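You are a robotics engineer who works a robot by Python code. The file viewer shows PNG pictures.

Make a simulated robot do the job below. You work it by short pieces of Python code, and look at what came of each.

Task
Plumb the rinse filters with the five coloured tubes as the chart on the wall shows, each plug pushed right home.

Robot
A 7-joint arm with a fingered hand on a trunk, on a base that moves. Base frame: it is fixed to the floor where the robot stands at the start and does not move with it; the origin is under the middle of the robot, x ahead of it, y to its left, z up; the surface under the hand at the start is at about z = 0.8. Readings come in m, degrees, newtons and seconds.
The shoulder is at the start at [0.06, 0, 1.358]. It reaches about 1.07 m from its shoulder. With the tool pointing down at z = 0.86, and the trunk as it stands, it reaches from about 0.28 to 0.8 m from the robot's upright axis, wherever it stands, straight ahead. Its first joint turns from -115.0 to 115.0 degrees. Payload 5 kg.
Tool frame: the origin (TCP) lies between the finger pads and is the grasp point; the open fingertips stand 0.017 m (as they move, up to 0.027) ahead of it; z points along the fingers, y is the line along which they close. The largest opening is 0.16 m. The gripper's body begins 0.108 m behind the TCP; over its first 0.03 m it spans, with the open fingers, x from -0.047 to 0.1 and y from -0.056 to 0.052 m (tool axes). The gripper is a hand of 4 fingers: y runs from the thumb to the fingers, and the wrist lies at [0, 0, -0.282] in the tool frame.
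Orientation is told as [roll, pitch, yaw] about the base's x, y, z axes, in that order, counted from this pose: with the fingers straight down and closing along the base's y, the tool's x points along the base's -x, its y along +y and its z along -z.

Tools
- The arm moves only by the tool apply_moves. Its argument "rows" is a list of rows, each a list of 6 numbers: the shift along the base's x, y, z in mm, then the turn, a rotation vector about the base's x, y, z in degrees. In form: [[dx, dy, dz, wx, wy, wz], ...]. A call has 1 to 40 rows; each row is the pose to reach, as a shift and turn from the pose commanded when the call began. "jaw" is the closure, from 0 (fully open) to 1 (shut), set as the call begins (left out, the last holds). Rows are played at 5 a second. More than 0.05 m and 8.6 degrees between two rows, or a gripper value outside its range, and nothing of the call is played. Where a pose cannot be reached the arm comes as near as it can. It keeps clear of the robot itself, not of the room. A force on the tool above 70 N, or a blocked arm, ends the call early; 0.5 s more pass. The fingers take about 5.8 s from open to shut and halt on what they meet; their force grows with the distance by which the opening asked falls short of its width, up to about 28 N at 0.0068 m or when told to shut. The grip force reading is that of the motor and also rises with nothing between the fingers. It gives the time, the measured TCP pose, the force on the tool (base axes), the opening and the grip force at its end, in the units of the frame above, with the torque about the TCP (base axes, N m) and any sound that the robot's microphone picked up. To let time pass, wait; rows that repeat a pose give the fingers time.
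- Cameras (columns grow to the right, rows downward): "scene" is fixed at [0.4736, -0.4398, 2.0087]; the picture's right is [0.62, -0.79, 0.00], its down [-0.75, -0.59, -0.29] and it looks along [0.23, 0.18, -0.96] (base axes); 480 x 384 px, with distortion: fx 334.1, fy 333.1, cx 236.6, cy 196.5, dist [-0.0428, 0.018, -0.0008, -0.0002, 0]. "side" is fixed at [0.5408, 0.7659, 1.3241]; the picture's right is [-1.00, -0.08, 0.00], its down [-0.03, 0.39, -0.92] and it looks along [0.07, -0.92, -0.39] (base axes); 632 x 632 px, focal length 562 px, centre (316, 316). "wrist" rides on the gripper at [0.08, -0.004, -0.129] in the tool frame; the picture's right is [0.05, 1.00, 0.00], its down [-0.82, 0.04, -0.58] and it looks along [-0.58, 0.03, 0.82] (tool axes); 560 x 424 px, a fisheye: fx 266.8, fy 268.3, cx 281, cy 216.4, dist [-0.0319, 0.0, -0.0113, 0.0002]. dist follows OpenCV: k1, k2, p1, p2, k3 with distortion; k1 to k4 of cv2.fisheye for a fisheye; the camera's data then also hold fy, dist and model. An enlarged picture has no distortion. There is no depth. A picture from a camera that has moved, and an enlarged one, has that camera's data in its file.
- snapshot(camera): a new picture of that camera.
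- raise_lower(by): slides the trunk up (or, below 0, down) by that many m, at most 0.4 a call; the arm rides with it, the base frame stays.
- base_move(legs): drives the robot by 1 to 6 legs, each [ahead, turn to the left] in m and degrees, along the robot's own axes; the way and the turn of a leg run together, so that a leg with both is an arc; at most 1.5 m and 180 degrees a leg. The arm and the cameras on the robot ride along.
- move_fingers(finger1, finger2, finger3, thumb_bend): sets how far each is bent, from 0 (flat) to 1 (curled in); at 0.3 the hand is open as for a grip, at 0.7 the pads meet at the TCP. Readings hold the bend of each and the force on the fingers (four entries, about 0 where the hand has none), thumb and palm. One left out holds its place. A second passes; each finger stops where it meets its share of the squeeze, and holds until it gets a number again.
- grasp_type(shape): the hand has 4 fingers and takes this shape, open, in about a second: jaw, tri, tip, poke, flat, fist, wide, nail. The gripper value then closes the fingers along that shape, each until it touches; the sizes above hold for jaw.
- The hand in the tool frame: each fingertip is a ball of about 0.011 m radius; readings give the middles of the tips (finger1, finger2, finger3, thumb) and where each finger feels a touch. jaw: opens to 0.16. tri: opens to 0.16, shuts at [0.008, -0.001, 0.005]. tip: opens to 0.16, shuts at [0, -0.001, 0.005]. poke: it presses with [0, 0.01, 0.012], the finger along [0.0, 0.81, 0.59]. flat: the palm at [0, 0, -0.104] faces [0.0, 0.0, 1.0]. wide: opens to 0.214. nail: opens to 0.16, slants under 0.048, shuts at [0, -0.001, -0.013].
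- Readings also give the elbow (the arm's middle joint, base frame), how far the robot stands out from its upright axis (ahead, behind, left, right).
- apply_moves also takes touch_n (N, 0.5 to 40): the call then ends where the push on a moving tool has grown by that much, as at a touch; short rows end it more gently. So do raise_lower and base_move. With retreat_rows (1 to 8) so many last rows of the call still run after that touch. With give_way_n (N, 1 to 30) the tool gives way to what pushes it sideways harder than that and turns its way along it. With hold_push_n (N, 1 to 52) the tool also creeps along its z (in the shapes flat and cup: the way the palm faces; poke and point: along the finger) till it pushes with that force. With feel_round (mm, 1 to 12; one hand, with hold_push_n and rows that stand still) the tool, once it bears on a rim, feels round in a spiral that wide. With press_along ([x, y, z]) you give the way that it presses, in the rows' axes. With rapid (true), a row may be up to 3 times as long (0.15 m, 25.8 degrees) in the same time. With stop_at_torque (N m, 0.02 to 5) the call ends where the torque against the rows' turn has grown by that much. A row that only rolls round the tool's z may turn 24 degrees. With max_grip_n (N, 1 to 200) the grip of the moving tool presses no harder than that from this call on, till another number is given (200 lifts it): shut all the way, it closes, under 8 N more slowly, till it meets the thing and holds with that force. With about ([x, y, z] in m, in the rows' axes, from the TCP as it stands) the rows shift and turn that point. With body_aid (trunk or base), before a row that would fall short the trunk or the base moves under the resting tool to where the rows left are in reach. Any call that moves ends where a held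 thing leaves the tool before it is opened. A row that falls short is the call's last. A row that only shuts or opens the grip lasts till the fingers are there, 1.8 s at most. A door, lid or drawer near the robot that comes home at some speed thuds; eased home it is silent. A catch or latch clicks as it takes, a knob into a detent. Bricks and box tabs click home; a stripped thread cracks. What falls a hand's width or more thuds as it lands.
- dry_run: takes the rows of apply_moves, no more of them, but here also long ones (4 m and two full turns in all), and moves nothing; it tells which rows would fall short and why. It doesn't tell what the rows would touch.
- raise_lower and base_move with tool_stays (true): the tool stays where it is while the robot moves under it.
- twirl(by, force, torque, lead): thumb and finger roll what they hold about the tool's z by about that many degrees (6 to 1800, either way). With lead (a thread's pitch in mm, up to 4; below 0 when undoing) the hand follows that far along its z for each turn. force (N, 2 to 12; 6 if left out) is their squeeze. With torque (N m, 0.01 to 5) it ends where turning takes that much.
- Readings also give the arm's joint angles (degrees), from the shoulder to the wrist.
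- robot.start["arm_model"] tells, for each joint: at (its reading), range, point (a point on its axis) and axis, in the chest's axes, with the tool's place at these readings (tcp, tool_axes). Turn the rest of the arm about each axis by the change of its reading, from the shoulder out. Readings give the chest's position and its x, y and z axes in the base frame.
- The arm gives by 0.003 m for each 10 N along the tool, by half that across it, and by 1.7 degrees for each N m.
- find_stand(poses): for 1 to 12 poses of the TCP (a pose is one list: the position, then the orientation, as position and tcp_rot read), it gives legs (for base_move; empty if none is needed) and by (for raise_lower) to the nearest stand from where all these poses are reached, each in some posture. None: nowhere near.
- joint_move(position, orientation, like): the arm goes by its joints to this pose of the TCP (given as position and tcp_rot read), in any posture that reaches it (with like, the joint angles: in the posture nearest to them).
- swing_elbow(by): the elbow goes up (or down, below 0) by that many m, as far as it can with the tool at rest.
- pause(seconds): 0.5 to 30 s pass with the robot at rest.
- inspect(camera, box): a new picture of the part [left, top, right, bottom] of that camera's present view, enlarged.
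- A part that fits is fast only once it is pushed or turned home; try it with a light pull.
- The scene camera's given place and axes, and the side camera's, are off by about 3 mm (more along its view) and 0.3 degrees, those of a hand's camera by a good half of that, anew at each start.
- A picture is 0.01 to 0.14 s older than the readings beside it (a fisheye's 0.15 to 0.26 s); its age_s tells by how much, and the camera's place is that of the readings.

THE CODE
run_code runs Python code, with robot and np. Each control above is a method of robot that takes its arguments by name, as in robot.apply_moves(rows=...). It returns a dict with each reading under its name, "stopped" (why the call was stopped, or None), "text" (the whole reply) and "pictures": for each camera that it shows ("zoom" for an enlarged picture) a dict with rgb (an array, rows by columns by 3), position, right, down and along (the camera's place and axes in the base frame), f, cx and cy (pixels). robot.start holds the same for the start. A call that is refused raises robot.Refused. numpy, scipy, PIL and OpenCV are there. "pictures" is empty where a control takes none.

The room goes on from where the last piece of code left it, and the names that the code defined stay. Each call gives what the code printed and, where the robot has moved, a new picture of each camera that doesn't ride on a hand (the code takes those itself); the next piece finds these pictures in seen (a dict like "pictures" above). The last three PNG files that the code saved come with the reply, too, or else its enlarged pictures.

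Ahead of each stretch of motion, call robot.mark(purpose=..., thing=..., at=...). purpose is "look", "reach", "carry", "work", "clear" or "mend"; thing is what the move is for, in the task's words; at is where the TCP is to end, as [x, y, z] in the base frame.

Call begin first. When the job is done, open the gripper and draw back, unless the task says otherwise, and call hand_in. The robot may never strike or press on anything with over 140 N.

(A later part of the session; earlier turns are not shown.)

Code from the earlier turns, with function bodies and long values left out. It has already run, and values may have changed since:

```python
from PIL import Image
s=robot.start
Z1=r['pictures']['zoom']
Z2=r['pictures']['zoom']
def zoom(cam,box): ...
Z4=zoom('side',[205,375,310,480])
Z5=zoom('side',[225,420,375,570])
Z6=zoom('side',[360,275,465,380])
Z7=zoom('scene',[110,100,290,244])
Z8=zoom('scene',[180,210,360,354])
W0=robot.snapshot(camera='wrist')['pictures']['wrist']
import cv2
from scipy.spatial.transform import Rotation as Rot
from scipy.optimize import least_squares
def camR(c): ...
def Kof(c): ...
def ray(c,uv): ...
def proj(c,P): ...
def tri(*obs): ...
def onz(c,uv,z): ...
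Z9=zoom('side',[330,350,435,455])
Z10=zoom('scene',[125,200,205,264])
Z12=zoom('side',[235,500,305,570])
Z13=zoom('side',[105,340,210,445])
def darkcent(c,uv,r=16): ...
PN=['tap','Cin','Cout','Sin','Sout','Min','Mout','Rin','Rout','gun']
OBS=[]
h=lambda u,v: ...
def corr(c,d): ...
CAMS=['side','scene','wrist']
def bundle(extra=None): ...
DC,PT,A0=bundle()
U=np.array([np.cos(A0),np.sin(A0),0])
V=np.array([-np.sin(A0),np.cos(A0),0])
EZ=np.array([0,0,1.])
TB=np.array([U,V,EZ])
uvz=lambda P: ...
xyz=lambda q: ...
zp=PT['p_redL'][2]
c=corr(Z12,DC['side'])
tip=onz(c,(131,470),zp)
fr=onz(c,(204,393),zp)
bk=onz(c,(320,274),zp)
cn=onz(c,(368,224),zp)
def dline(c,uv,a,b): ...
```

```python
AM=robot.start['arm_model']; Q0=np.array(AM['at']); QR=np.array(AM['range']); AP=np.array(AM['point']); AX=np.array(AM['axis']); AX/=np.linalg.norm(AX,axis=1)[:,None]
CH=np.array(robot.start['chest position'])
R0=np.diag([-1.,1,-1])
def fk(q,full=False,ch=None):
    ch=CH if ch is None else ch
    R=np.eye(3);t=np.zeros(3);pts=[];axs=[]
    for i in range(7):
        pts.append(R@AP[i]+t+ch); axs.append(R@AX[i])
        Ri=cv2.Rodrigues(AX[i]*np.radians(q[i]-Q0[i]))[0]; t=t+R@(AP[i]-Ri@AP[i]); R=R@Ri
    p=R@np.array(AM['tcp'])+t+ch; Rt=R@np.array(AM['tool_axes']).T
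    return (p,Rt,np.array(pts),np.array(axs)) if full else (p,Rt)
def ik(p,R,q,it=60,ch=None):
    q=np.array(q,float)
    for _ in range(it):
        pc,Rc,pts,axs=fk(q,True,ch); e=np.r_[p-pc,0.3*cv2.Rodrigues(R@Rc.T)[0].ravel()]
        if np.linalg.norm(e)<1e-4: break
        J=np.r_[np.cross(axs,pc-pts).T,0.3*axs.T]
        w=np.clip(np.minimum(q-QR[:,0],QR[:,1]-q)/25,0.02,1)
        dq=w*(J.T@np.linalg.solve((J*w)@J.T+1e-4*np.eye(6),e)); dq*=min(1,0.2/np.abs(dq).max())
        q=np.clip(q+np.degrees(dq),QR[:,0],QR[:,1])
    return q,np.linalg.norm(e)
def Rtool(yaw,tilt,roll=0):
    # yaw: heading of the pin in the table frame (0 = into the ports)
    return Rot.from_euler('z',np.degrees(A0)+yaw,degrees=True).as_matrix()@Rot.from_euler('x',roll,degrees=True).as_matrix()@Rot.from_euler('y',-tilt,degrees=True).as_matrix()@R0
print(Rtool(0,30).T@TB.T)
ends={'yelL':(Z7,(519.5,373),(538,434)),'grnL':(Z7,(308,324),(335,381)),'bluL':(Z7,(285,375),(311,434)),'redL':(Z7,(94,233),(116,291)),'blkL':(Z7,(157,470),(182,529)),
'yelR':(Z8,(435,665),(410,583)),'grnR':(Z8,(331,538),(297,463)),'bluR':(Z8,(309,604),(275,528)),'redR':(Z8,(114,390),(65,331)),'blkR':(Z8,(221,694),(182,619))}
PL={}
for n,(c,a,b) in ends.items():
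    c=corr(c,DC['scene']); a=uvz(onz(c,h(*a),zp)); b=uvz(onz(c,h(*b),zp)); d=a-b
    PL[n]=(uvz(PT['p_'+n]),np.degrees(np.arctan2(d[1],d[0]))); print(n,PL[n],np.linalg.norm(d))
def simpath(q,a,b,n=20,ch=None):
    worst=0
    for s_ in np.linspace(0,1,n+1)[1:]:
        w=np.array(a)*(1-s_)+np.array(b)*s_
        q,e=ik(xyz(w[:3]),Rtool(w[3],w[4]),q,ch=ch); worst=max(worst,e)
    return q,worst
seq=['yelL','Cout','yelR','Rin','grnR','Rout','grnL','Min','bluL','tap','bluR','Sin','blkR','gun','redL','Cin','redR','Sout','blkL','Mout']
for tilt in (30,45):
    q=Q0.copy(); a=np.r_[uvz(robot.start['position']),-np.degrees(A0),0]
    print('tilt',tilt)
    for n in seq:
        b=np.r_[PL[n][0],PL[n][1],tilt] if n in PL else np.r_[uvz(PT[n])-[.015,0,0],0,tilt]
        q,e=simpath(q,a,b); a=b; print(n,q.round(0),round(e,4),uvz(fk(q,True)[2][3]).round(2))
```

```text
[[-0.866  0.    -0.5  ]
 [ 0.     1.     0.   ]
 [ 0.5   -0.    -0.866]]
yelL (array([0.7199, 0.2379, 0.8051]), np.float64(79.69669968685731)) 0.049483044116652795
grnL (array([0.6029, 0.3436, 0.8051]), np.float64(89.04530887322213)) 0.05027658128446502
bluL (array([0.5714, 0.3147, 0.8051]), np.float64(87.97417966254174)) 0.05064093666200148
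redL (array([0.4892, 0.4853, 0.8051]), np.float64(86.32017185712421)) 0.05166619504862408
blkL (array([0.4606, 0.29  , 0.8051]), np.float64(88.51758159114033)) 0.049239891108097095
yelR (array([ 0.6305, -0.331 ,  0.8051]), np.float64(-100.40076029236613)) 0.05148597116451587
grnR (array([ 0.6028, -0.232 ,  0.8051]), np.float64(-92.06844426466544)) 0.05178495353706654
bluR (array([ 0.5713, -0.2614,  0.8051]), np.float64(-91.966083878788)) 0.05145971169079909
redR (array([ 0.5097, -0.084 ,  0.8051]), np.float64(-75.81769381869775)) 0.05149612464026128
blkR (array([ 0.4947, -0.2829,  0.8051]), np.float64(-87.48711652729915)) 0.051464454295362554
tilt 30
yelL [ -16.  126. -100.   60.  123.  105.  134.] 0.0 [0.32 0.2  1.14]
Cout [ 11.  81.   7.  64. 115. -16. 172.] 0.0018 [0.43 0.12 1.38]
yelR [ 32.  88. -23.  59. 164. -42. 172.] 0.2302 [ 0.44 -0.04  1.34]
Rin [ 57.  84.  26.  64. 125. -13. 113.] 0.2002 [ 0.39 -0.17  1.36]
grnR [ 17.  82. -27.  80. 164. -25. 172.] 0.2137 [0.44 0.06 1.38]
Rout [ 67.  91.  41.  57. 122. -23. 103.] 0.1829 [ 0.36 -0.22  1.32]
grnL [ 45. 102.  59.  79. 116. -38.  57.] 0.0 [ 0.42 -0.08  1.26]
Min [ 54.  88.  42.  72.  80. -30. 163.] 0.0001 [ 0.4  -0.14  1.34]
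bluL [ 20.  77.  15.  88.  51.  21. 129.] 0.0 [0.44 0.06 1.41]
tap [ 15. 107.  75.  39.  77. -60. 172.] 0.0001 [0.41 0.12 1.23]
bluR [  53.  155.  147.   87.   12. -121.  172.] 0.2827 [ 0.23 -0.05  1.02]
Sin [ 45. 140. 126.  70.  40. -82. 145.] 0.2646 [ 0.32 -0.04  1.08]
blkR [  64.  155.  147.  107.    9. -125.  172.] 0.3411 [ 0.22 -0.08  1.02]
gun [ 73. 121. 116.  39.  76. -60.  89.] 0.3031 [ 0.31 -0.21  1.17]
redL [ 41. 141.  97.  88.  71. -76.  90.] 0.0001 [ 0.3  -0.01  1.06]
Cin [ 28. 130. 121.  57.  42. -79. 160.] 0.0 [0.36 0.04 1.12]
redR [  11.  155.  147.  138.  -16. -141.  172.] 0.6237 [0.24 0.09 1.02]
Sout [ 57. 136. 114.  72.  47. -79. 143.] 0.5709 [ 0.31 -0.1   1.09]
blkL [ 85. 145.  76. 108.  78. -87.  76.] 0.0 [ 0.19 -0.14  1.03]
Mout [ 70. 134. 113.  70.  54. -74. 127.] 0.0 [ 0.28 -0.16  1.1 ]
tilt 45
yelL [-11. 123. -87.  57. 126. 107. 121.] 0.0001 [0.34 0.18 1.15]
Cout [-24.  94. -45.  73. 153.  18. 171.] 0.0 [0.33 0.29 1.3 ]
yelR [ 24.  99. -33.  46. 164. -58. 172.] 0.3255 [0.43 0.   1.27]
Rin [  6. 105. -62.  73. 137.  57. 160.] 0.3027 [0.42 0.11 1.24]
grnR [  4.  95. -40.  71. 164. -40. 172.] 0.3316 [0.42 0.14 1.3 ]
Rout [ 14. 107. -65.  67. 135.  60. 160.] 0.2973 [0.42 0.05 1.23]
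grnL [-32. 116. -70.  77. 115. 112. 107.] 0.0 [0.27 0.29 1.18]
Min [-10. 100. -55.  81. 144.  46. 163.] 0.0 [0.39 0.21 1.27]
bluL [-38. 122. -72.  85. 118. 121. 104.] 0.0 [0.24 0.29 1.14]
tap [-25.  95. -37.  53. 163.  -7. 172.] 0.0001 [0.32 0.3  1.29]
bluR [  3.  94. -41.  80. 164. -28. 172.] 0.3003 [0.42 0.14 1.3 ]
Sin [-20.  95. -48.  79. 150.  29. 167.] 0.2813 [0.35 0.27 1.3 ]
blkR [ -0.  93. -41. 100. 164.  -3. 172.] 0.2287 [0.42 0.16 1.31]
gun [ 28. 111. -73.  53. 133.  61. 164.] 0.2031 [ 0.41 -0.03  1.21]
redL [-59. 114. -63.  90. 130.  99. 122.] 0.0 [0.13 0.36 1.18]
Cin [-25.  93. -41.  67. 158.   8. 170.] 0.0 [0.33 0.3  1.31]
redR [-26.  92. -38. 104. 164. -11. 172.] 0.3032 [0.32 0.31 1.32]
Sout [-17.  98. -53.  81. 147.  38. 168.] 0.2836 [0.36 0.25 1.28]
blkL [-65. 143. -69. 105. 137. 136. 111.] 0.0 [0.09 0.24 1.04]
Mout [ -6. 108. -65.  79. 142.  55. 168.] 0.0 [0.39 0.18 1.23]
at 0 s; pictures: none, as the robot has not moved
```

```python
def poseof(n,tilt):
    return np.r_[PL[n][0],PL[n][1],tilt] if n in PL else np.r_[uvz(PT[n])-[.015,0,0],0,tilt]
def swiv(q,ch=None):
    p,R,pts,axs=fk(q,True,ch); S=pts[1];E=pts[3];W=pts[5]; a=(W-S)/np.linalg.norm(W-S)
    dn=-EZ+a*a[2]; dn/=np.linalg.norm(dn); lf=np.cross(a,dn)
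    return np.degrees(np.arctan2((E-S)@lf,(E-S)@dn))   # 0 elbow down, +90 elbow left
print('start swivel',swiv(Q0))
def iksw(p,R,sw,q,ch):
    def res(q):
        pc,Rc=fk(q,ch=ch); return np.r_[(p-pc)*100,30*cv2.Rodrigues(R@Rc.T)[0].ravel(),0.2*((swiv(q,ch)-sw+180)%360-180)]
    S=least_squares(res,q,method='lm'); return S.x,np.linalg.norm(S.fun)
for dz in (0,-0.15):
  ch=CH+[0,0,dz]
  for sw in (70,35,0,-45,-80):
    print('dz',dz,'sw',sw)
    q=Q0.copy(); a=np.r_[uvz(robot.start['position'])+[0,0,dz],-np.degrees(A0),0,swiv(Q0)]
    for n in ['yelL','Cout','yelR','gun','blkR','Sin','redL','tap']:
        b=np.r_[poseof(n,28),sw]
        for s_ in np.linspace(0,1,7)[1:]:
            w=a*(1-s_)+b*s_; q,e=iksw(xyz(w[:3]),Rtool(w[3],w[4]),w[5],q,ch)
        a=b; print('  ',n,q.round(0),round(e,2),uvz(fk(q,True,ch)[2][3]).round(2))
```

```text
start swivel 75.81017646233381
dz 0 sw 70
   yelL [-17. 122. -94.  60. 116. 101. 133.] 0.0 [0.33 0.21 1.16]
   Cout [-27. 119. -95.  62. 109.  62. 238.] 0.0 [0.3  0.26 1.17]
   yelR [ 10. 122. -93.  62.  75.  72. 309.] 0.0 [0.38 0.07 1.16]
   gun [  35.  116. -103.   36.  120.   68.  196.] 0.0 [ 0.39 -0.08  1.2 ]
   blkR [-16. 124. -73. 101.  99.  66. 275.] 0.0 [0.32 0.2  1.13]
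   Sin [-23. 120. -93.  68. 114.  65. 226.] 0.0 [0.31 0.25 1.16]
   redL [-66. 124. -81.  88. 122.  98. 146.] 0.0 [0.09 0.34 1.14]
   tap [ -24.  116. -103.   35.   92.   57.  271.] 0.0 [0.32 0.26 1.2 ]
dz 0 sw 35
   yelL [  -9.  138. -129.   60.  142.  109.  146.] 0.0 [0.3  0.15 1.09]
   Cout [ -18.  136. -130.   62.  126.   77.  248.] 0.0 [0.29 0.2  1.1 ]
   yelR [  18.  139. -128.   62.   96.   93.  307.] 0.0 [0.33 0.02 1.08]
   gun [  41.  125. -139.   36.  146.   74.  204.] 0.0 [ 0.37 -0.1   1.16]
   blkR [-21. 151. -91. 101. 105.  93. 281.] 0.0 [0.21 0.13 1.02]
   Sin [ -15.  139. -127.   68.  130.   80.  238.] 0.0 [0.29 0.17 1.08]
   redL [ -63.  148. -109.   88.  142.  107.  165.] 0.0 [0.1  0.24 1.04]
   tap [ -17.  125. -139.   35.  118.   68.  275.] 0.0 [0.32 0.23 1.16]
dz 0 sw 0
   yelL [    17.    145.   -180.     60.  20334. -20056.  20325.] 0.0 [0.3  0.06 1.06]
   Cout [     7.    144.   -180.     62.  20307. -20075.  20423.] 0.0 [0.3  0.1  1.07]
   yelR [    45.    147.   -180.     62.  20277. -20051.  20473.] 0.0 [ 0.28 -0.06  1.06]
   gun [    54.    129.   -180.     36.  20334. -20086.  20376.] 0.0 [ 0.34 -0.13  1.15]
   blkR [    46.    174.   -180.    101.  20276. -20045.  20453.] 0.0 [ 0.13 -0.01  0.98]
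   Sin [    14.    147.   -180.     68.  20310. -20073.  20415.] 0.0 [0.29 0.07 1.05]
   redL [   -13.    164.   -180.     88.  20329. -20058.  20351.] 0.0 [0.17 0.11 1.  ]
   tap [    -5.    128.   -180.     35.  20304. -20086.  20443.] 0.0 [0.34 0.19 1.15]
dz 0 sw -45
   yelL [    46.    134.   -242.     60.  20607. -20243.  20578.] 0.0 [ 0.34 -0.05  1.1 ]
   Cout [    37.    132.   -241.     62.  20566. -20241.  20675.] 0.0 [ 0.36 -0.01  1.11]
   yelR [    76.    134.   -243.     62.  20570. -20274.  20748.] 0.0 [ 0.26 -0.18  1.1 ]
   gun [    69.    123.   -232.     36.  20589. -20225.  20607.] 0.0 [ 0.32 -0.19  1.17]
   blkR [   113.    143.   -275.    101.  20571. -20283.  20747.] 0.0 [ 0.1  -0.2   1.05]
   Sin [    48.    134.   -244.     68.  20568. -20241.  20669.] 0.0 [ 0.34 -0.06  1.1 ]
   redL [    39.    141.   -261.     88.  20591. -20240.  20611.] 0.0 [0.3  0.   1.06]
   tap [    10.    123.   -232.     35.  20561. -20233.  20679.] 0.0 [0.38 0.14 1.17]
dz 0 sw -80
   yelL [  51.  117. -275.   60. -252.  657. -305.] 0.0 [ 0.38 -0.09  1.18]
   Cout [  41.  114. -274.   62. -296.  651. -193.] 0.0 [ 0.4  -0.04  1.2 ]
   yelR [  80.  117. -276.   62. -286.  618. -122.] 0.0 [ 0.28 -0.24  1.18]
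   gun [  73.  113. -267.   36. -265.  667. -271.] 0.0 [ 0.32 -0.22  1.21]
   blkR [ 105.  117. -292.  101. -292.  611. -116.] 0.0 [ 0.14 -0.3   1.17]
   Sin [  52.  115. -276.   68. -296.  653. -198.] 0.0 [ 0.38 -0.1   1.19]
   redL [  37.  117. -285.   88. -280.  665. -261.] 0.0 [ 0.39 -0.01  1.17]
   tap [  14.  113. -267.   35. -293.  654. -194.] 0.0 [0.4  0.13 1.21]
dz -0.15 sw 70
   yelL [-22. 113. -97.  76.  98. 123. 123.] 0.0 [0.33 0.26 1.06]
   Cout [-31. 111. -99.  75.  99.  79. 229.] 0.0 [0.29 0.3  1.08]
   yelR [  5. 113. -97.  77.  69.  85. 293.] 0.0 [0.41 0.11 1.06]
   gun [  26.  108. -103.   56.  109.   89.  186.] 0.0 [ 0.42 -0.02  1.1 ]
   blkR [-16. 116. -84. 114.  86.  81. 262.] 0.0 [0.34 0.22 1.03]
   Sin [-27. 111. -98.  80. 102.  82. 217.] 0.0 [0.31 0.28 1.07]
   redL [-67. 115. -90. 100. 103. 118. 138.] 0.0 [0.09 0.38 1.04]
   tap [ -33.  108. -103.   55.   90.   74.  254.] 0.0 [0.29 0.31 1.1 ]
dz -0.15 sw 35
   yelL [   -12.    132.   -131.     76. -21195.  21463. -21183.] 0.0 [0.32 0.18 0.97]
   Cout [   -20.    130.   -133.     75. -21245.  21501. -21124.] 0.0 [0.3  0.22 0.98]
   yelR [    15.    133.   -130.     77. -21263.  21488. -21060.] 0.0 [0.36 0.04 0.96]
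   gun [    35.    122.   -138.     56. -21225.  21500. -21163.] 0.0 [ 0.39 -0.07  1.03]
   blkR [   -12.    145.   -106.    114. -21255.  21485. -21083.] 0.0 [0.26 0.13 0.9 ]
   Sin [   -16.    132.   -131.     80. -21239.  21498. -21131.] 0.0 [0.31 0.2  0.97]
   redL [   -59.    142.   -117.    100. -21198.  21465. -21167.] 0.0 [0.12 0.27 0.92]
   tap [   -23.    122.   -138.     55. -21255.  21510. -21110.] 0.0 [0.31 0.26 1.03]
dz -0.15 sw 0
   yelL [    17.    141.   -180.     76.  23114. -22810.  23113.] 0.0 [0.32 0.06 0.93]
   Cout [     7.    139.   -180.     75.  23067. -22789.  23180.] 0.0 [0.33 0.11 0.94]
   yelR [    45.    142.   -180.     77.  23063. -22817.  23251.] 0.0 [ 0.3  -0.07  0.93]
   gun [    54.    128.   -180.     56.  23084. -22780.  23133.] 0.0 [ 0.34 -0.14  1.  ]
   blkR [    46.    166.   -180.    114.  23073. -22829.  23242.] 0.0 [ 0.18 -0.03  0.84]
   Sin [    14.    141.   -180.     80.  23072. -22791.  23175.] 0.0 [0.32 0.07 0.93]
   redL [   -13.    157.   -180.    100.  23108. -22810.  23137.] 0.0 [0.2  0.14 0.87]
   tap [    -5.    127.   -180.     55.  23057. -22780.  23189.] 0.0 [0.34 0.19 1.  ]
dz -0.15 sw -45
   yelL [   50.   127.  -240.    76. -4224.  4579. -4244.] 0.0 [ 0.36 -0.08  0.99]
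   Cout [   39.   125.  -238.    75. -4261.  4577. -4156.] 0.0 [ 0.38 -0.03  1.  ]
   yelR [   79.   128.  -241.    77. -4248.  4538. -4076.] 0.0 [ 0.27 -0.21  0.99]
   gun [   76.   118.  -232.    56. -4245.  4594. -4215.] 0.0 [ 0.3  -0.23  1.05]
   blkR [  108.   137.  -262.   114. -4234.  4521. -4068.] 0.0 [ 0.12 -0.24  0.93]
   Sin [   49.   127.  -240.    80. -4258.  4577. -4162.] 0.0 [ 0.36 -0.08  0.99]
   redL [   37.   134.  -252.   100. -4237.  4581. -4212.] 0.0 [0.34 0.   0.95]
   tap [   17.   118.  -232.    55. -4266.  4583. -4152.] 0.0 [0.4  0.1  1.05]
dz -0.15 sw -80
   yelL [    56.    107.   -271.     76.  18473. -18074.  18430.] 0.0 [ 0.39 -0.14  1.1 ]
   Cout [    46.    104.   -269.     75.  18437. -18085.  18533.] 0.0 [ 0.42 -0.08  1.11]
   yelR [    85.    107.   -271.     77.  18451. -18122.  18609.] 0.0 [ 0.27 -0.28  1.1 ]
   gun [    82.    103.   -266.     56.  18457. -18068.  18466.] 0.0 [ 0.29 -0.27  1.12]
   blkR [   107.    108.   -281.    114.  18450. -18127.  18614.] 0.0 [ 0.14 -0.33  1.08]
   Sin [    56.    105.   -270.     80.  18437. -18083.  18527.] 0.0 [ 0.39 -0.14  1.11]
   redL [    40.    108.   -276.    100.  18450. -18069.  18469.] 0.0 [ 0.42 -0.04  1.09]
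   tap [    23.    103.   -266.     55.  18437. -18085.  18536.] 0.0 [0.43 0.07 1.12]
at 0 s; pictures: none, as the robot has not moved
```

```python
wrap=lambda a:(np.array(a)+180)%360-180
for dz in (0,-0.12):
  ch=CH+[0,0,dz]
  for sw in (50,75,100):
    print('dz',dz,'sw',sw)
    q=np.array([-17,122,-94,60,-2,-101,15.]); a=np.r_[poseof('yelL',28),sw]
    for n in ['yelL','Cout','yelR','gun','blkR','Sin','redL','tap','bluR','redR']:
        b=np.r_[poseof(n,28),sw]
        for s_ in np.linspace(0,1,7)[1:]:
            w=a*(1-s_)+b*s_; q,e=iksw(xyz(w[:3]),Rtool(w[3],w[4]),w[5],q,ch); q=wrap(q)
        a=b; print('  ',n,q.round(0),round(e,2),uvz(fk(q,True,ch)[2][3]).round(2))
for hz in (0.10,0.2):
  w=poseof('yelL',28); p1=xyz(w[:3])+[0,0,hz]
  q1,e=iksw(p1,Rtool(w[3],w[4]),75,np.array([-17,122,-94,60,-2,-101,15.]),CH); print(q1,e)
  p0=fk(Q0)[0]
  for s_ in np.linspace(0,1,11):
    p,R=fk(Q0*(1-s_)+q1*s_); d=(p1-p0)/np.linalg.norm(p1-p0); print(round(s_,1),uvz(p),uvz(R[:,2]).round(2),round(np.linalg.norm(np.cross(p-p0,d)),3))
```

```text
dz 0 sw 50
   yelL [ -14.  131. -113.   60.   18. -107.   28.] 0.0 [0.31 0.18 1.11]
   Cout [ -24.  130. -114.   62.  -22.  -71.  103.] 0.0 [0.29 0.23 1.12]
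   yelR [  13.  132. -112.   62.  -44.  -85.  176.] 0.0 [0.35 0.05 1.11]
   gun [  37.  122. -123.   36.   -5.  -72.   60.] 0.0 [ 0.38 -0.08  1.17]
   blkR [-20. 140. -83. 101. -31. -82. 145.] 0.0 [0.26 0.17 1.06]
   Sin [ -21.  131. -111.   68.  -16.  -74.   94.] 0.0 [0.29 0.21 1.11]
   redL [ -66.  138.  -95.   88.   19. -105.   42.] 0.0 [0.09 0.29 1.07]
   tap [ -21.  121. -123.   35.  -38.  -63.  127.] 0.0 [0.32 0.24 1.17]
   bluR [-11. 138. -96.  86. -38. -85. 162.] 0.0 [0.29 0.14 1.07]
   redR [-54. 140. -74. 108. -32. -87. 158.] 0.0 [0.14 0.25 1.06]
dz 0 sw 75
   yelL [-17. 119. -89.  60.  -7. -99.  13.] 0.0 [0.33 0.22 1.17]
   Cout [-27. 117. -90.  62. -42. -60.  89.] 0.0 [0.3  0.27 1.18]
   yelR [ 10. 119. -89.  62. -70. -69. 168.] 0.0 [0.39 0.07 1.17]
   gun [ 34. 114. -98.  36. -27. -67.  51.] 0.0 [ 0.4  -0.08  1.2 ]
   blkR [-14. 121. -71. 101. -49. -62. 127.] 0.0 [0.33 0.2  1.15]
   Sin [-23. 117. -88.  68. -35. -63.  78.] 0.0 [0.31 0.25 1.18]
   redL [-65. 121. -78.  88.  -2. -96.  22.] 0.0 [0.1  0.35 1.15]
   tap [-24. 114. -98.  35. -62. -55. 120.] 0.0 [0.32 0.26 1.2 ]
   bluR [-10. 121. -78.  86. -60. -65. 148.] 0.0 [0.35 0.18 1.15]
   redR [-45. 121. -66. 108. -50. -65. 140.] 0.0 [0.2  0.31 1.15]
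dz 0 sw 100
   yelL [-14. 107. -69.  60. -31. -88.  -0.] 0.0 [0.36 0.22 1.23]
   Cout [-25. 104. -70.  62. -62. -46.  78.] 0.0 [0.33 0.28 1.25]
   yelR [ 13. 107. -68.  62. -98. -54. 166.] 0.0 [0.42 0.06 1.23]
   gun [ 35. 107. -74.  36. -50. -60.  44.] 0.0 [ 0.41 -0.08  1.24]
   blkR [ -5. 103. -58. 101. -64. -40. 112.] 0.0 [0.39 0.18 1.25]
   Sin [-20. 104. -69.  68. -53. -48.  64.] 0.0 [0.35 0.26 1.25]
   redL [-58. 104. -62.  88. -22. -83.   3.] 0.0 [0.14 0.39 1.24]
   tap [-23. 107. -74.  35. -89. -46. 118.] 0.0 [0.33 0.27 1.24]
   bluR [ -4. 104. -63.  86. -83. -45. 141.] 0.0 [0.4  0.17 1.24]
   redR [-34. 103. -55. 108. -65. -42. 124.] 0.0 [0.28 0.32 1.25]
dz -0.12 sw 50
   yelL [ -18.  126. -114.   73.   26. -128.   41.] 0.0 [0.32 0.21 1.02]
   Cout [ -27.  124. -116.   74.  -19.  -87.  105.] 0.0 [0.29 0.26 1.04]
   yelR [   9.  127. -113.   75.  -40.  -98.  172.] 0.0 [0.37 0.07 1.02]
   gun [  30.  118. -122.   53.    0.  -92.   67.] 0.0 [ 0.4  -0.05  1.07]
   blkR [-17. 134. -92. 112. -30. -97. 143.] 0.0 [0.29 0.18 0.97]
   Sin [ -23.  125. -114.   79.  -14.  -90.   97.] 0.0 [0.3  0.24 1.03]
   redL [ -66.  132. -101.   99.   24. -125.   55.] 0.0 [0.09 0.32 0.98]
   tap [ -28.  118. -122.   53.  -31.  -80.  123.] 0.0 [0.3  0.28 1.08]
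   bluR [ -11.  132. -102.   98.  -36.  -99.  159.] 0.0 [0.32 0.16 0.98]
   redR [ -49.  135.  -85.  120.  -32. -101.  155.] 0.0 [0.17 0.27 0.96]
dz -0.12 sw 75
   yelL [ -22.  112.  -92.   73.   -3. -116.   21.] 0.0 [0.33 0.26 1.1 ]
   Cout [-31. 109. -94.  74. -41. -73.  90.] 0.0 [0.3  0.3  1.11]
   yelR [  5. 112. -92.  75. -67. -79. 161.] 0.0 [0.41 0.1  1.1 ]
   gun [ 26. 107. -98.  53. -23. -84.  54.] 0.0 [ 0.42 -0.03  1.13]
   blkR [-15. 114. -79. 112. -50. -73. 125.] 0.0 [0.35 0.22 1.08]
   Sin [-27. 110. -93.  79. -35. -76.  80.] 0.0 [0.31 0.28 1.11]
   redL [ -67.  113.  -84.   99.   -2. -111.   31.] 0.0 [0.09 0.38 1.08]
   tap [-32. 107. -98.  53. -55. -68. 113.] 0.0 [0.29 0.31 1.13]
   bluR [-12. 113. -85.  98. -60. -76. 144.] 0.0 [0.36 0.2  1.08]
   redR [-45. 114. -75. 120. -53. -76. 136.] 0.0 [0.21 0.34 1.07]
dz -0.12 sw 100
   yelL [-20.  97. -73.  73. -31. -99.   4.] 0.0 [0.36 0.26 1.18]
   Cout [-30.  95. -74.  74. -62. -56.  78.] 0.0 [0.31 0.31 1.2 ]
   yelR [  7.  97. -72.  75. -95. -60. 158.] 0.0 [0.43 0.1  1.18]
   gun [ 27.  96. -76.  53. -47. -72.  44.] 0.0 [ 0.44 -0.03  1.19]
   blkR [ -9.  94. -67. 112. -68. -49. 111.] 0.0 [0.4  0.21 1.2 ]
   Sin [-25.  94. -74.  79. -55. -59.  66.] 0.0 [0.34 0.29 1.2 ]
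   redL [-62.  95. -69.  99. -26. -93.   9.] 0.0 [0.11 0.41 1.19]
   tap [-31.  96. -76.  53. -81. -55. 108.] 0.0 [0.3  0.32 1.19]
   bluR [ -8.  95. -69.  98. -84. -53. 137.] 0.0 [0.4  0.2  1.19]
   redR [-37.  93. -65. 120. -71. -50. 123.] 0.0 [0.27 0.35 1.2 ]
[ -21.3404  112.8685  -91.3418   71.7549   -3.8776 -113.2003   19.6987] 1.2412670766236365e-14
0.0 [ 0.4142 -0.28    1.154 ] [ 0. -0. -1.] 0.0
0.1 [ 0.3515 -0.327   1.1656] [-0.39 -0.23 -0.89] 0.035
0.2 [ 0.3461 -0.3927  1.2216] [-0.57 -0.54 -0.62] 0.012
0.3 [ 0.4153 -0.446   1.2929] [-0.47 -0.84 -0.28] 0.113
0.4 [ 0.5487 -0.4552  1.3464] [-0.13 -0.99  0.01] 0.252
0.5 [ 0.7114 -0.4002  1.3561] [ 0.33 -0.94  0.14] 0.377
0.6 [ 0.8559 -0.2815  1.3111] [ 0.74 -0.67  0.09] 0.445
0.7 [ 0.9389 -0.1214  1.2186] [ 0.96 -0.27 -0.13] 0.428
0.8 [0.9368 0.0429 1.1007] [ 0.89  0.14 -0.43] 0.327
0.9 [0.8536 0.1719 0.9872] [ 0.57  0.41 -0.71] 0.169
1.0 [0.7199 0.2379 0.9051] [ 0.08  0.46 -0.88] 0.0
[ -22.9031  106.5637  -95.7733   78.1834   -1.4535 -125.8563   27.9081] 2.6184557666721352e-14
0.0 [ 0.4142 -0.28    1.154 ] [ 0. -0. -1.] 0.0
0.1 [ 0.349  -0.3297  1.1725] [-0.38 -0.24 -0.89] 0.031
0.2 [ 0.343  -0.3974  1.238 ] [-0.55 -0.57 -0.61] 0.049
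0.3 [ 0.413  -0.4498  1.3213] [-0.44 -0.86 -0.26] 0.153
0.4 [ 0.5476 -0.4543  1.3889] [-0.09 -0.99  0.04] 0.291
0.5 [ 0.7107 -0.3915  1.4136] [ 0.37 -0.91  0.19] 0.409
0.6 [ 0.8539 -0.2645  1.3826] [ 0.78 -0.61  0.15] 0.464
0.7 [ 0.9343 -0.0992  1.3016] [ 0.98 -0.19 -0.06] 0.432
0.8 [0.9299 0.0643 1.1919] [ 0.9   0.22 -0.38] 0.319
0.9 [0.8474 0.1853 1.0835] [ 0.56  0.46 -0.68] 0.159
1.0 [0.7199 0.2379 1.0051] [ 0.08  0.46 -0.88] 0.0
at 0 s; pictures: none, as the robot has not moved
```

```python
SC=corr(s['pictures']['scene'],DC['scene']); SD=corr(s['pictures']['side'],DC['side']); WC=corr(W0,DC['wrist'])
for n,a,b in [('chartTL',(289,16),(6,53)),('chartTR',(437,226),(241,61)),('chartBR',(378,247),(247,190)),('chartBL',(275,87),(43,247)),('table near right',(221,381),(487,308)),('carbon top',(247,127),(142,265)),('resin top',(318,249),(280,213))]:
    P,e=tri((SC,a),(SD,b)); print(n,uvz(P),e)
print('table edge',[uvz(onz(SD,p,0.798)) for p in [(487,308),(302,570),(335,283)]])
print('table edge',[uvz(onz(SC,p,0.798)) for p in [(221,381),(370,297),(53,10),(186,0)]])
print('wall foot',[uvz(onz(SD,p,0.0)) for p in [(520,570),(360,518)]],[uvz(onz(WC,p,0.0)) for p in [(282,0),(245,68)]])
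c1=corr(Z1,DC['side']);c7=corr(Z7,DC['scene'])
print('tap top corners',uvz(tri((c1,(258,352)),(c7,h(551,104)))[0]),uvz(tri((c1,(384,277)),(c7,h(592,181)))[0]))
print('carbon top corners',uvz(tri((c1,(432,250)),(c7,h(611,210)))[0]),uvz(tri((c1,(625,138)),(c7,h(697,362)))[0]))
```

```text
chartTL [1.0331 0.3248 1.3559] [0.0013 0.0013]
chartTR [ 1.031  -0.2731  1.3586] [0.0016 0.0016]
chartBR [ 1.0328 -0.2739  1.0573] [0.0008 0.0008]
chartBL [1.0315 0.3277 1.0571] [0.0008 0.0008]
table near right [ 0.4337 -0.4248  0.7931] [0.0049 0.0049]
carbon top [0.886  0.2518 1.0268] [0.0009 0.0009]
resin top [ 0.8852 -0.1976  1.0284] [0.0016 0.0016]
table edge [array([ 0.4272, -0.4158,  0.798 ]), array([0.4266, 0.5012, 0.798 ]), array([ 0.8408, -0.4001,  0.798 ])]
table edge [array([ 0.4392, -0.4226,  0.798 ]), array([ 1.0221, -0.4264,  0.798 ]), array([0.4378, 1.3207, 0.798 ]), array([1.0115, 1.0803, 0.798 ])]
wall foot [array([ 0.2443, -0.4396,  0.    ]), array([ 0.7418, -0.4079,  0.    ])] [array([ 0.0944, -0.4388,  0.    ]), array([ 0.4784, -0.4336,  0.    ])]
tap top corners [0.829  0.4111 0.8794] [0.8284 0.3431 0.8801]
carbon top corners [0.8293 0.3158 0.8803] [0.8305 0.1865 0.8798]
at 0 s; pictures: none, as the robot has not moved
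```

```python
robot.mark(purpose='reach',thing='left plug of the yellow tube',at=xyz(PL['yelL'][0]).tolist())
r=robot.grasp_type(shape='tip'); print(r['text']); print(r.keys())
W1=robot.snapshot(camera='wrist')['pictures']['wrist']
Image.fromarray(W1['rgb']).resize((1120,848),Image.LANCZOS).save('a.png')
Image.fromarray(zoom('side',[455,90,565,200])['rgb']).save('b.png')
```

```text
clock: 0.9
position: [0.2626, -0.4256, 1.1544]
tcp_rot: [0.0, -0.1, 0.0]
wrist_force: [0.4, -0.4, -0.7]
torque: [0.0, 0.0, -0.01]
width: 0.16
gripper_force: 0.1
shape: tip
bend: [0.02, 0.3, 0.02, 0.25]
finger forces: [0.1, 0.0, 0.1, 0.1, 0.0, 0.0]
fingertips: [[0.0298, 0.1249, -0.0141], [0.0007, 0.0894, 0.0074], [-0.0306, 0.1241, -0.0133], [0.0003, -0.0931, 0.0048]]
joint angles: [7.8, 97.1, -105.5, 116.5, 38.3, 136.2, 95.4]
elbow: [0.4389, -0.0904, 1.322]
trunk travel left (down, up): [-0.967, 0.023]
robot x, y, heading: [-0.0007, 0.0017, -0.1]
stands out: [0.516, 0.302, 0.345, 0.534]
chest position: [0.0001, 0.0001, 1.3578]
chest axes: [[1.0, 0.0, -0.0001], [0.0, 1.0, 0.0001], [0.0001, -0.0001, 1.0]]
dict_keys(['stopped', 'text', 'clock', 'position', 'tcp_rot', 'wrist_force', 'torque', 'width', 'gripper_force', 'shape', 'bend', 'finger forces', 'fingertips', 'joint angles', 'elbow', 'trunk travel left (down, up)', 'robot x, y, heading', 'stands out', 'chest position', 'chest axes', 'pictures'])
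at 1 s; pictures: scene, side, a.png, b.png
```

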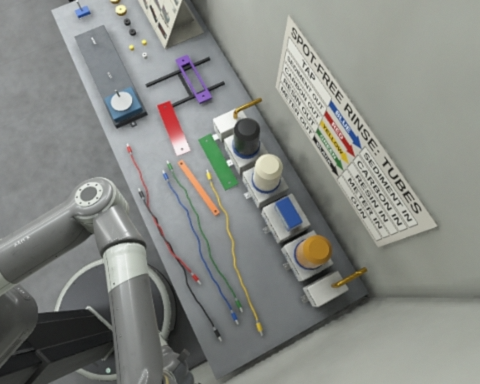

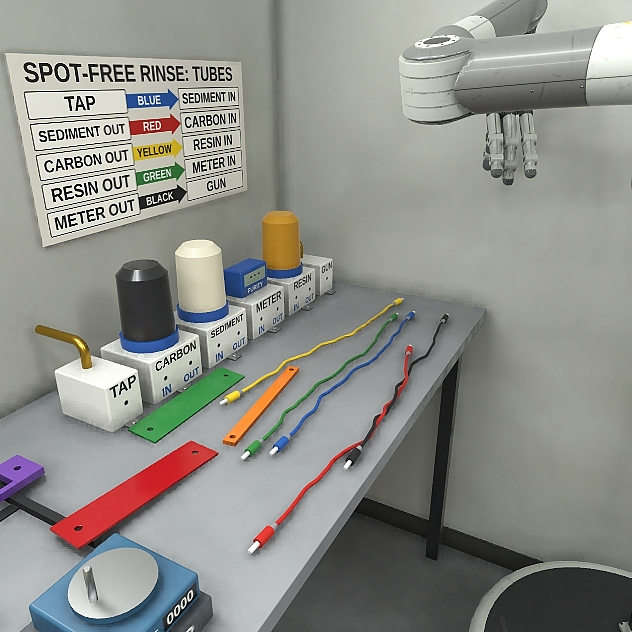

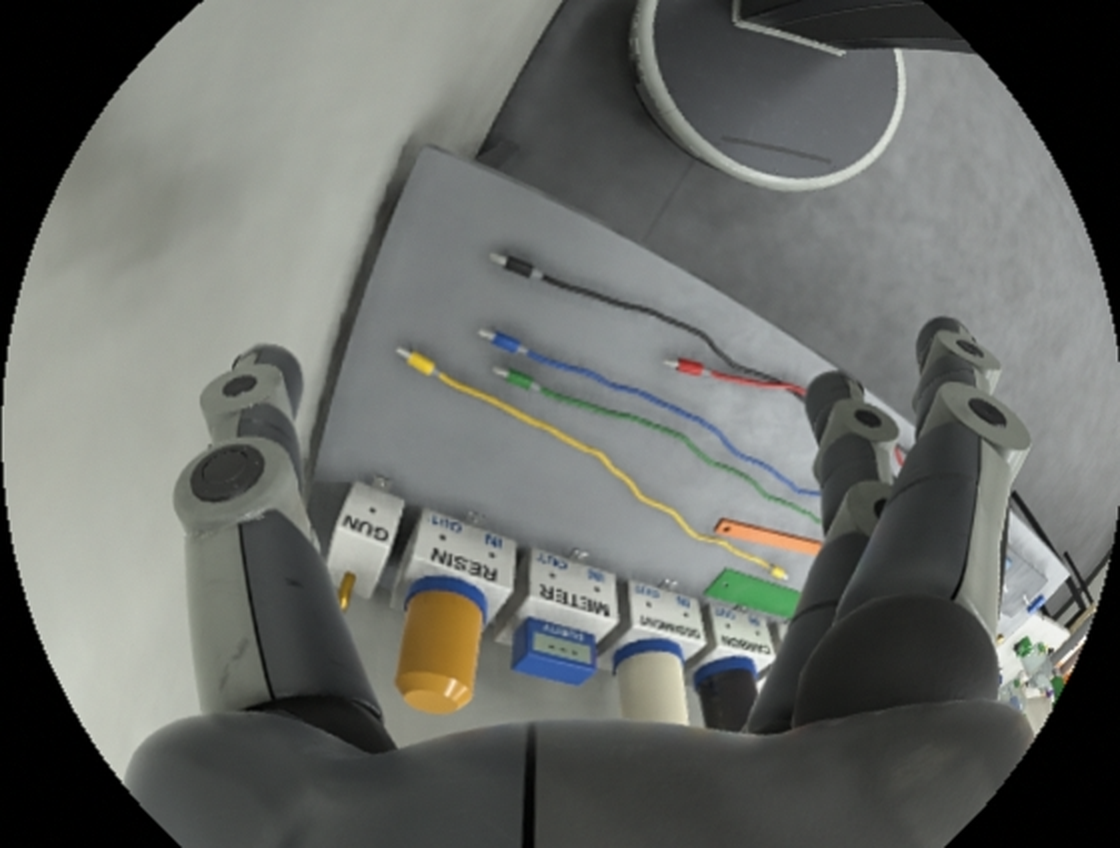

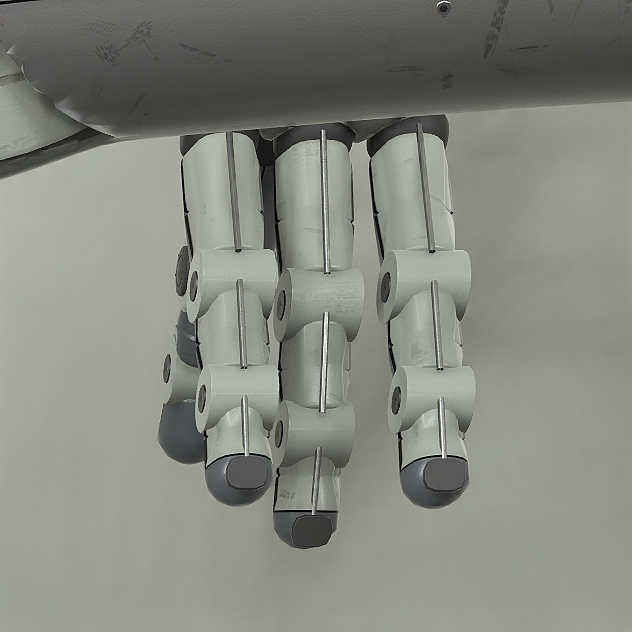

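```python
def jpath(qa,qb,n=15):
    pa=fk(qa)[0];pb=fk(qb)[0]; P=np.array([fk(qa*(1-t)+qb*t)[0] for t in np.linspace(0,1,n)])
    t=np.clip((P-pa)@(pb-pa)/np.sum((pb-pa)**2),0,1); dev=np.linalg.norm(P-pa-np.outer(t,pb-pa),axis=1).max()
    dev2=np.linalg.norm(P-pa-np.outer(np.linspace(0,1,n),pb-pa),axis=1).max()
    return uvz(P),dev,dev2
out=[]
for wb in [(0.66,0.2,0.97,70,30),(0.62,0.17,1.0,45,35),(0.6,0.15,1.0,30,35)]:
  qb,e=iksw(xyz(wb[:3]),Rtool(wb[3],wb[4]),90,np.array([-17,122,-94,60,-2,-101,15.]),CH); qb=wrap(qb)
  for wa in [(0.56,-0.08,1.1,-20,40),(0.56,-0.05,1.06,-30,40),(0.6,-0.05,1.08,-30,55),(0.56,0.0,1.05,0,35),(0.56,0.0,1.05,-20,45)]:
    q=Q0.copy(); a=np.r_[uvz(robot.start['position']),-np.degrees(A0),0,swiv(Q0)]; b=np.r_[wa,80]; m=0
    for s_ in np.linspace(0,1,9)[1:]:
        w=a*(1-s_)+b*s_; q,e=iksw(xyz(w[:3]),Rtool(w[3],w[4]),w[5],q,CH); m=max(m,q[3])
    P,d1,d2=jpath(q,qb); print(wa,q.round(0),round(m),'->',qb.round(0),'dev %.2f %.2f'%(d1,d2),P.min(0).round(2),P.max(0).round(2))
```

```text
(0.56, -0.08, 1.1, -20, 40) [-40. 102. -86. 140. 108.  88. 186.] 140 -> [ -30.   99.  -79.   97.  -14. -114.   12.] dev 0.29 0.37 [ 0.5  -0.26  0.97] [0.84 0.2  1.29]
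(0.56, -0.05, 1.06, -30, 40) [-50. 104. -81. 137. 110.  72. 211.] 139 -> [ -30.   99.  -79.   97.  -14. -114.   12.] dev 0.30 0.34 [ 0.54 -0.2   0.97] [0.83 0.2  1.26]
(0.6, -0.05, 1.08, -30, 55) [-55. 106. -76. 136. 130.  53. 214.] 141 -> [ -30.   99.  -79.   97.  -14. -114.   12.] dev 0.27 0.30 [ 0.58 -0.16  0.97] [0.83 0.21 1.26]
(0.56, 0.0, 1.05, 0, 35) [-44. 104. -81. 138. 108.  99. 168.] 138 -> [ -30.   99.  -79.   97.  -14. -114.   12.] dev 0.31 0.38 [ 0.5  -0.24  0.97] [0.83 0.2  1.25]
(0.56, 0.0, 1.05, -20, 45) [-58. 105. -75. 140. 124.  69. 203.] 143 -> [ -30.   99.  -79.   97.  -14. -114.   12.] dev 0.29 0.32 [ 0.54 -0.16  0.97] [0.83 0.2  1.25]
(0.56, -0.08, 1.1, -20, 40) [-40. 102. -86. 140. 108.  88. 186.] 140 -> [ -40.   98.  -76.  118.   -7. -108.   22.] dev 0.25 0.37 [ 0.47 -0.27  1.  ] [0.76 0.17 1.3 ]
(0.56, -0.05, 1.06, -30, 40) [-50. 104. -81. 137. 110.  72. 211.] 139 -> [ -40.   98.  -76.  118.   -7. -108.   22.] dev 0.26 0.34 [ 0.52 -0.21  1.  ] [0.75 0.17 1.28]
(0.6, -0.05, 1.08, -30, 55) [-55. 106. -76. 136. 130.  53. 214.] 141 -> [ -40.   98.  -76.  118.   -7. -108.   22.] dev 0.23 0.30 [ 0.56 -0.18  1.  ] [0.76 0.17 1.28]
(0.56, 0.0, 1.05, 0, 35) [-44. 104. -81. 138. 108.  99. 168.] 138 -> [ -40.   98.  -76.  118.   -7. -108.   22.] dev 0.30 0.38 [ 0.47 -0.25  1.  ] [0.76 0.17 1.27]
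(0.56, 0.0, 1.05, -20, 45) [-58. 105. -75. 140. 124.  69. 203.] 143 -> [ -40.   98.  -76.  118.   -7. -108.   22.] dev 0.26 0.33 [ 0.52 -0.18  1.  ] [0.75 0.17 1.27]
(0.56, -0.08, 1.1, -20, 40) [-40. 102. -86. 140. 108.  88. 186.] 140 -> [-47.  98. -74. 126.  -9. -98.  28.] dev 0.24 0.36 [ 0.46 -0.26  1.  ] [0.72 0.15 1.29]
(0.56, -0.05, 1.06, -30, 40) [-50. 104. -81. 137. 110.  72. 211.] 139 -> [-47.  98. -74. 126.  -9. -98.  28.] dev 0.25 0.32 [ 0.5  -0.21  1.  ] [0.72 0.15 1.27]
(0.6, -0.05, 1.08, -30, 55) [-55. 106. -76. 136. 130.  53. 214.] 141 -> [-47.  98. -74. 126.  -9. -98.  28.] dev 0.21 0.29 [ 0.55 -0.18  1.  ] [0.72 0.15 1.27]
(0.56, 0.0, 1.05, 0, 35) [-44. 104. -81. 138. 108.  99. 168.] 138 -> [-47.  98. -74. 126.  -9. -98.  28.] dev 0.30 0.37 [ 0.45 -0.24  1.  ] [0.72 0.15 1.26]
(0.56, 0.0, 1.05, -20, 45) [-58. 105. -75. 140. 124.  69. 203.] 143 -> [-47.  98. -74. 126.  -9. -98.  28.] dev 0.25 0.32 [ 0.51 -0.18  1.  ] [0.71 0.15 1.26]
at 1 s; pictures: none, as the robot has not moved
```

```python
LAST=r
def Rof(rot): return Rot.from_euler('xyz',rot,degrees=True).as_matrix()@R0
CMD=[np.array(r['position']),Rof(r['tcp_rot'])]
def rows_for(poses):
    return [np.r_[(p-CMD[0])*1e3,np.degrees(Rot.from_matrix(R@CMD[1].T).as_rotvec())].round(3).tolist() for p,R in poses]
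a=np.r_[uvz(robot.start['position']),-np.degrees(A0),0]
for wa in [(0.70,-0.05,1.0,0,40),(0.72,0.0,1.0,0,50),(0.72,0.05,0.98,0,45),(0.7,0.1,1.0,10,45),(0.72,0.1,1.0,0,55),(0.7,-0.1,1.05,-20,50),(0.68,0.05,0.98,0,30)]:
    q,e=simpath(Q0.copy(),a,wa,n=30)
    ws=[a*(1-t)+np.array(wa)*t for t in np.linspace(0,1,15)[1:]]
    d=robot.dry_run(rows=rows_for([(xyz(w[:3]),Rtool(w[3],w[4])) for w in ws]))
    print(wa,q.round(0),round(e,3),round(swiv(q)),d['text'][:300])
    for wb,sw in [((0.70,0.2,0.93,80,30),100),((0.68,0.17,0.96,45,35),110),((0.7,0.15,0.96,20,35),110)]:
        qb,e=iksw(xyz(wb[:3]),Rtool(wb[3],wb[4]),sw,np.array([-17,122,-94,60,-2,-101,15.]),CH); qb=wrap(qb)
        P,d1,d2=jpath(q,qb); print('     ->',qb.round(0),'dev %.2f %.2f'%(d1,d2),P.min(0).round(2),P.max(0).round(2))
print(d.keys())
```

```text
(0.7, -0.05, 1.0, 0, 40) [-26. 103. -78. 114. 121.  84. 172.] 0.0 85 every row is in reach
fingertips at the last pose, as now bent (base frame): [[0.639, -0.207, 0.991], [0.659, -0.253, 0.994], [0.681, -0.226, 1.03], [0.582, -0.419, 0.997]]
     -> [ -19.   96.  -72.   80.  -28. -105.   -0.] dev 0.23 0.34 [ 0.64 -0.25  0.93] [0.91 0.2  1.15]
     -> [-28.  86. -64. 105. -26. -86.   4.] dev 0.23 0.33 [ 0.59 -0.26  0.96] [0.81 0.17 1.13]
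     -> [-34.  86. -63. 107. -28. -66.  18.] dev 0.22 0.30 [ 0.58 -0.23  0.96] [0.78 0.15 1.11]
(0.72, 0.0, 1.0, 0, 50) [-34. 104. -73. 115. 139.  74. 172.] 0.0 87 every row is in reach
fingertips at the last pose, as now bent (base frame): [[0.68, -0.171, 0.986], [0.698, -0.216, 0.995], [0.715, -0.186, 1.032], [0.621, -0.382, 0.997]]
     -> [ -19.   96.  -72.   80.  -28. -105.   -0.] dev 0.22 0.32 [ 0.67 -0.2   0.93] [0.9  0.2  1.14]
     -> [-28.  86. -64. 105. -26. -86.   4.] dev 0.23 0.31 [ 0.62 -0.21  0.96] [0.81 0.17 1.12]
     -> [-34.  86. -63. 107. -28. -66.  18.] dev 0.22 0.28 [ 0.61 -0.19  0.96] [0.78 0.15 1.1 ]
(0.72, 0.05, 0.98, 0, 45) [-34.  93. -67. 112. 134.  61. 172.] 0.0 101 every row is in reach
fingertips at the last pose, as now bent (base frame): [[0.7, -0.125, 0.968], [0.718, -0.17, 0.975], [0.738, -0.142, 1.011], [0.641, -0.336, 0.977]]
     -> [ -19.   96.  -72.   80.  -28. -105.   -0.] dev 0.25 0.32 [ 0.69 -0.15  0.93] [0.91 0.21 1.15]
     -> [-28.  86. -64. 105. -26. -86.   4.] dev 0.23 0.29 [ 0.65 -0.16  0.96] [0.81 0.17 1.12]
     -> [-34.  86. -63. 107. -28. -66.  18.] dev 0.21 0.26 [ 0.64 -0.14  0.95] [0.79 0.15 1.1 ]
(0.7, 0.1, 1.0, 10, 45) [-42. 102. -75. 116. 130.  77. 172.] 0.0 87 every row is in reach
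fingertips at the last pose, as now bent (base frame): [[0.68, -0.069, 0.988], [0.706, -0.111, 0.995], [0.721, -0.079, 1.031], [0.659, -0.287, 0.997]]
     -> [ -19.   96.  -72.   80.  -28. -105.   -0.] dev 0.27 0.33 [ 0.67 -0.14  0.93] [0.9  0.21 1.14]
     -> [-28.  86. -64. 105. -26. -86.   4.] dev 0.28 0.32 [ 0.63 -0.16  0.96] [0.81 0.17 1.13]
     -> [-34.  86. -63. 107. -28. -66.  18.] dev 0.26 0.29 [ 0.61 -0.15  0.96] [0.78 0.15 1.11]
(0.72, 0.1, 1.0, 0, 55) [-44.  97. -66. 116. 151.  57. 172.] 0.0 96 every row is in reach
fingertips at the last pose, as now bent (base frame): [[0.722, -0.08, 0.983], [0.74, -0.125, 0.996], [0.754, -0.094, 1.032], [0.662, -0.291, 0.997]]
     -> [ -19.   96.  -72.   80.  -28. -105.   -0.] dev 0.23 0.29 [ 0.69 -0.1   0.93] [0.9  0.22 1.15]
     -> [-28.  86. -64. 105. -26. -86.   4.] dev 0.24 0.28 [ 0.65 -0.12  0.96] [0.81 0.17 1.12]
     -> [-34.  86. -63. 107. -28. -66.  18.] dev 0.22 0.24 [ 0.64 -0.1   0.96] [0.79 0.15 1.1 ]
(0.7, -0.1, 1.05, -20, 50) [-25.  82. -66. 119. 138.  51. 172.] 0.0 109 every row is in reach
fingertips at the last pose, as now bent (base frame): [[0.662, -0.269, 1.036], [0.664, -0.318, 1.045], [0.69, -0.296, 1.082], [0.534, -0.448, 1.047]]
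     -> [ -19.   96.  -72.   80.  -28. -105.   -0.] dev 0.25 0.32 [ 0.66 -0.23  0.93] [0.91 0.2  1.2 ]
     -> [-28.  86. -64. 105. -26. -86.   4.] dev 0.15 0.27 [ 0.62 -0.22  0.96] [0.81 0.17 1.15]
     -> [-34.  86. -63. 107. -28. -66.  18.] dev 0.13 0.24 [ 0.61 -0.2   0.96] [0.79 0.15 1.13]
(0.68, 0.05, 0.98, 0, 30) [-20.  66. -50. 112. 111.  41. 172.] 0.0 133 every row is in reach
fingertips at the last pose, as now bent (base frame): [[0.661, -0.107, 0.977], [0.681, -0.153, 0.974], [0.709, -0.129, 1.007], [0.604, -0.32, 0.976]]
     -> [ -19.   96.  -72.   80.  -28. -105.   -0.] dev 0.30 0.34 [ 0.67 -0.15  0.93] [0.91 0.21 1.17]
     -> [-28.  86. -64. 105. -26. -86.   4.] dev 0.22 0.27 [ 0.65 -0.14  0.96] [0.82 0.17 1.11]
     -> [-34.  86. -63. 107. -28. -66.  18.] dev 0.18 0.23 [ 0.64 -0.12  0.96] [0.79 0.15 1.09]
dict_keys(['stopped', 'text', 'every row is in reach', 'fingertips at the last pose, as now bent (base frame)', 'pictures'])
at 1 s; pictures: scene, side
```

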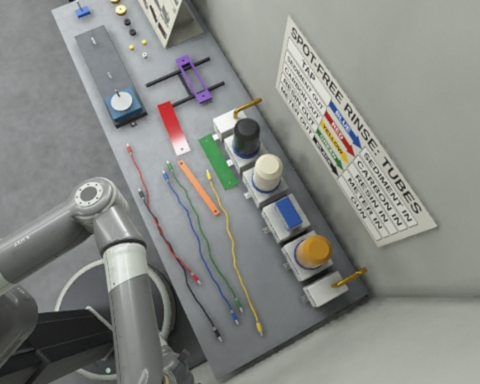

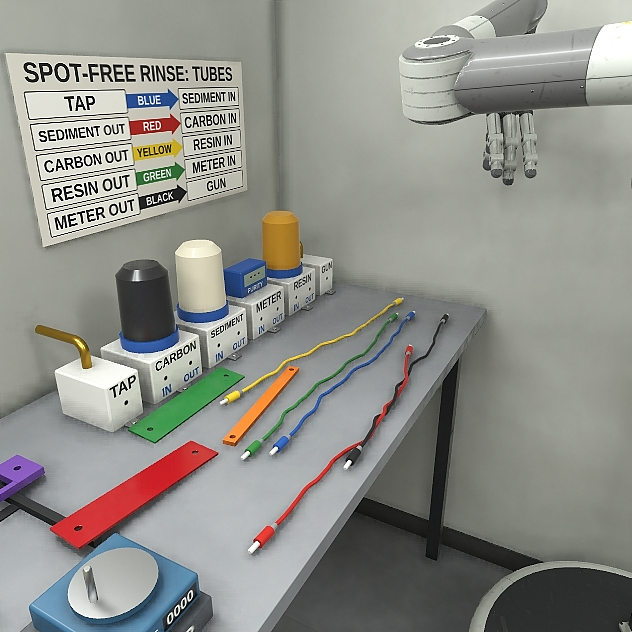

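```python
from scipy.optimize import minimize
from scipy.spatial.transform import Slerp
wb=(0.70,0.2,0.92,75,30)
qb,e=iksw(xyz(wb[:3]),Rtool(wb[3],wb[4],3),90,np.array([-17,122,-94,60,-2,-101,15.]),CH); qb=wrap(qb)
p0,Rs=fk(Q0)
def cost(x):
    q=np.r_[x[:5],25,x[5]]; P,d1,d2=jpath(q,qb,11); pa,Ra=fk(q)
    L=np.linalg.norm(pa-p0)+np.linalg.norm(np.diff(P,axis=0),axis=1).sum()
    return L+0.05*np.linalg.norm(cv2.Rodrigues(Ra@Rs.T)[0])+20*max(0,d2-0.15)+20*max(0,P[:,0].max()-0.79)+1e-3*(swiv(q)-85)**2+.01*max(0,q[3]-130)+.01*max(0,q[6]-140)
S=minimize(cost,[-25,100,-80,115,40,80],method='Nelder-Mead',options=dict(maxfev=1500))
qa=np.r_[S.x[:5],25,S.x[5]]; print(qa,qb,S.fun); P,d1,d2=jpath(qa,qb,11); print(P,d1,d2)
pa,Ra=fk(qa); print(TB@Ra)
for t in np.linspace(0,1,11):
    p,R=fk(qa*(1-t)+qb*t); print(uvz(p+R@[-.03,.124,-.014]),uvz(p+R@[0,0,-.282]))
sl=Slerp([0,1],Rot.from_matrix([CMD[1],Ra])); q=Q0.copy()
for t in np.linspace(0,1,11)[1:]:
    q,e=ik(CMD[0]*(1-t)+pa*t,sl(t).as_matrix(),q); print(q.round(0),round(swiv(q)))
```

```text
[-65.9354 111.522  -55.2519 117.3072 -39.7172  25.     117.8333] [ -20.2403  103.2236  -78.6761   79.0772  -16.0407 -111.5354   12.0963] 0.8655787905524337
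[[ 0.5805 -0.0401  1.0671]
 [ 0.6201 -0.0224  1.009 ]
 [ 0.654   0.0047  0.9583]
 [ 0.6821  0.0387  0.9176]
 [ 0.7042  0.0766  0.8885]
 [ 0.72    0.1148  0.8714]
 [ 0.7291  0.1498  0.8657]
 [ 0.7313  0.1784  0.8698]
 [ 0.7267  0.1976  0.8818]
 [ 0.716   0.2053  0.8992]
 [ 0.7     0.2     0.92  ]] 0.09915143898121373 0.14999999999937091
[[ 0.6054  0.4123  0.6809]
 [ 0.5242  0.4372 -0.7308]
 [-0.599   0.7993  0.0486]]
[0.6039 0.0086 1.1835] [0.3885 0.166  1.0534]
[0.673  0.029  1.1141] [0.4177 0.1684 1.0553]
[0.7257 0.065  1.046 ] [0.4477 0.1682 1.0595]
[0.7598 0.1139 0.9868] [0.4784 0.1652 1.066 ]
[0.7744 0.1698 0.9418] [0.5092 0.1592 1.0747]
[0.7701 0.2251 0.9138] [0.5399 0.1501 1.0855]
[0.7489 0.2712 0.9025] [0.5699 0.138  1.0981]
[0.7146 0.3007 0.905 ] [0.5988 0.1228 1.1125]
[0.672  0.3082 0.9172] [0.6264 0.1047 1.1284]
[0.6273 0.2911 0.9346] [0.6522 0.0839 1.1456]
[0.5867 0.25   0.9536] [0.6759 0.0605 1.1639]
[   6.   97. -104.  123.   44.  142.   99.] 77
[   2.  100. -101.  131.   52.  147.  103.] 77
[ -2. 105. -97. 139.  64. 153. 111.] 73
[-11. 120. -93. 145.  85. 158. 132.] 60
[-26. 122. -79. 147. 125. 128. 169.] 60
[-32.  98. -63. 147. 151.  97. 171.] 88
[-37.  89. -52. 147. 164.  81. 172.] 103
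[-43.  88. -46. 147. 164.  72. 172.] 106
[-52.  93. -43. 147. 164.  64. 172.] 102
[-74. 116. -51. 136. 164.  19. 172.] 74
at 1 s; pictures: none, as the robot has not moved
```

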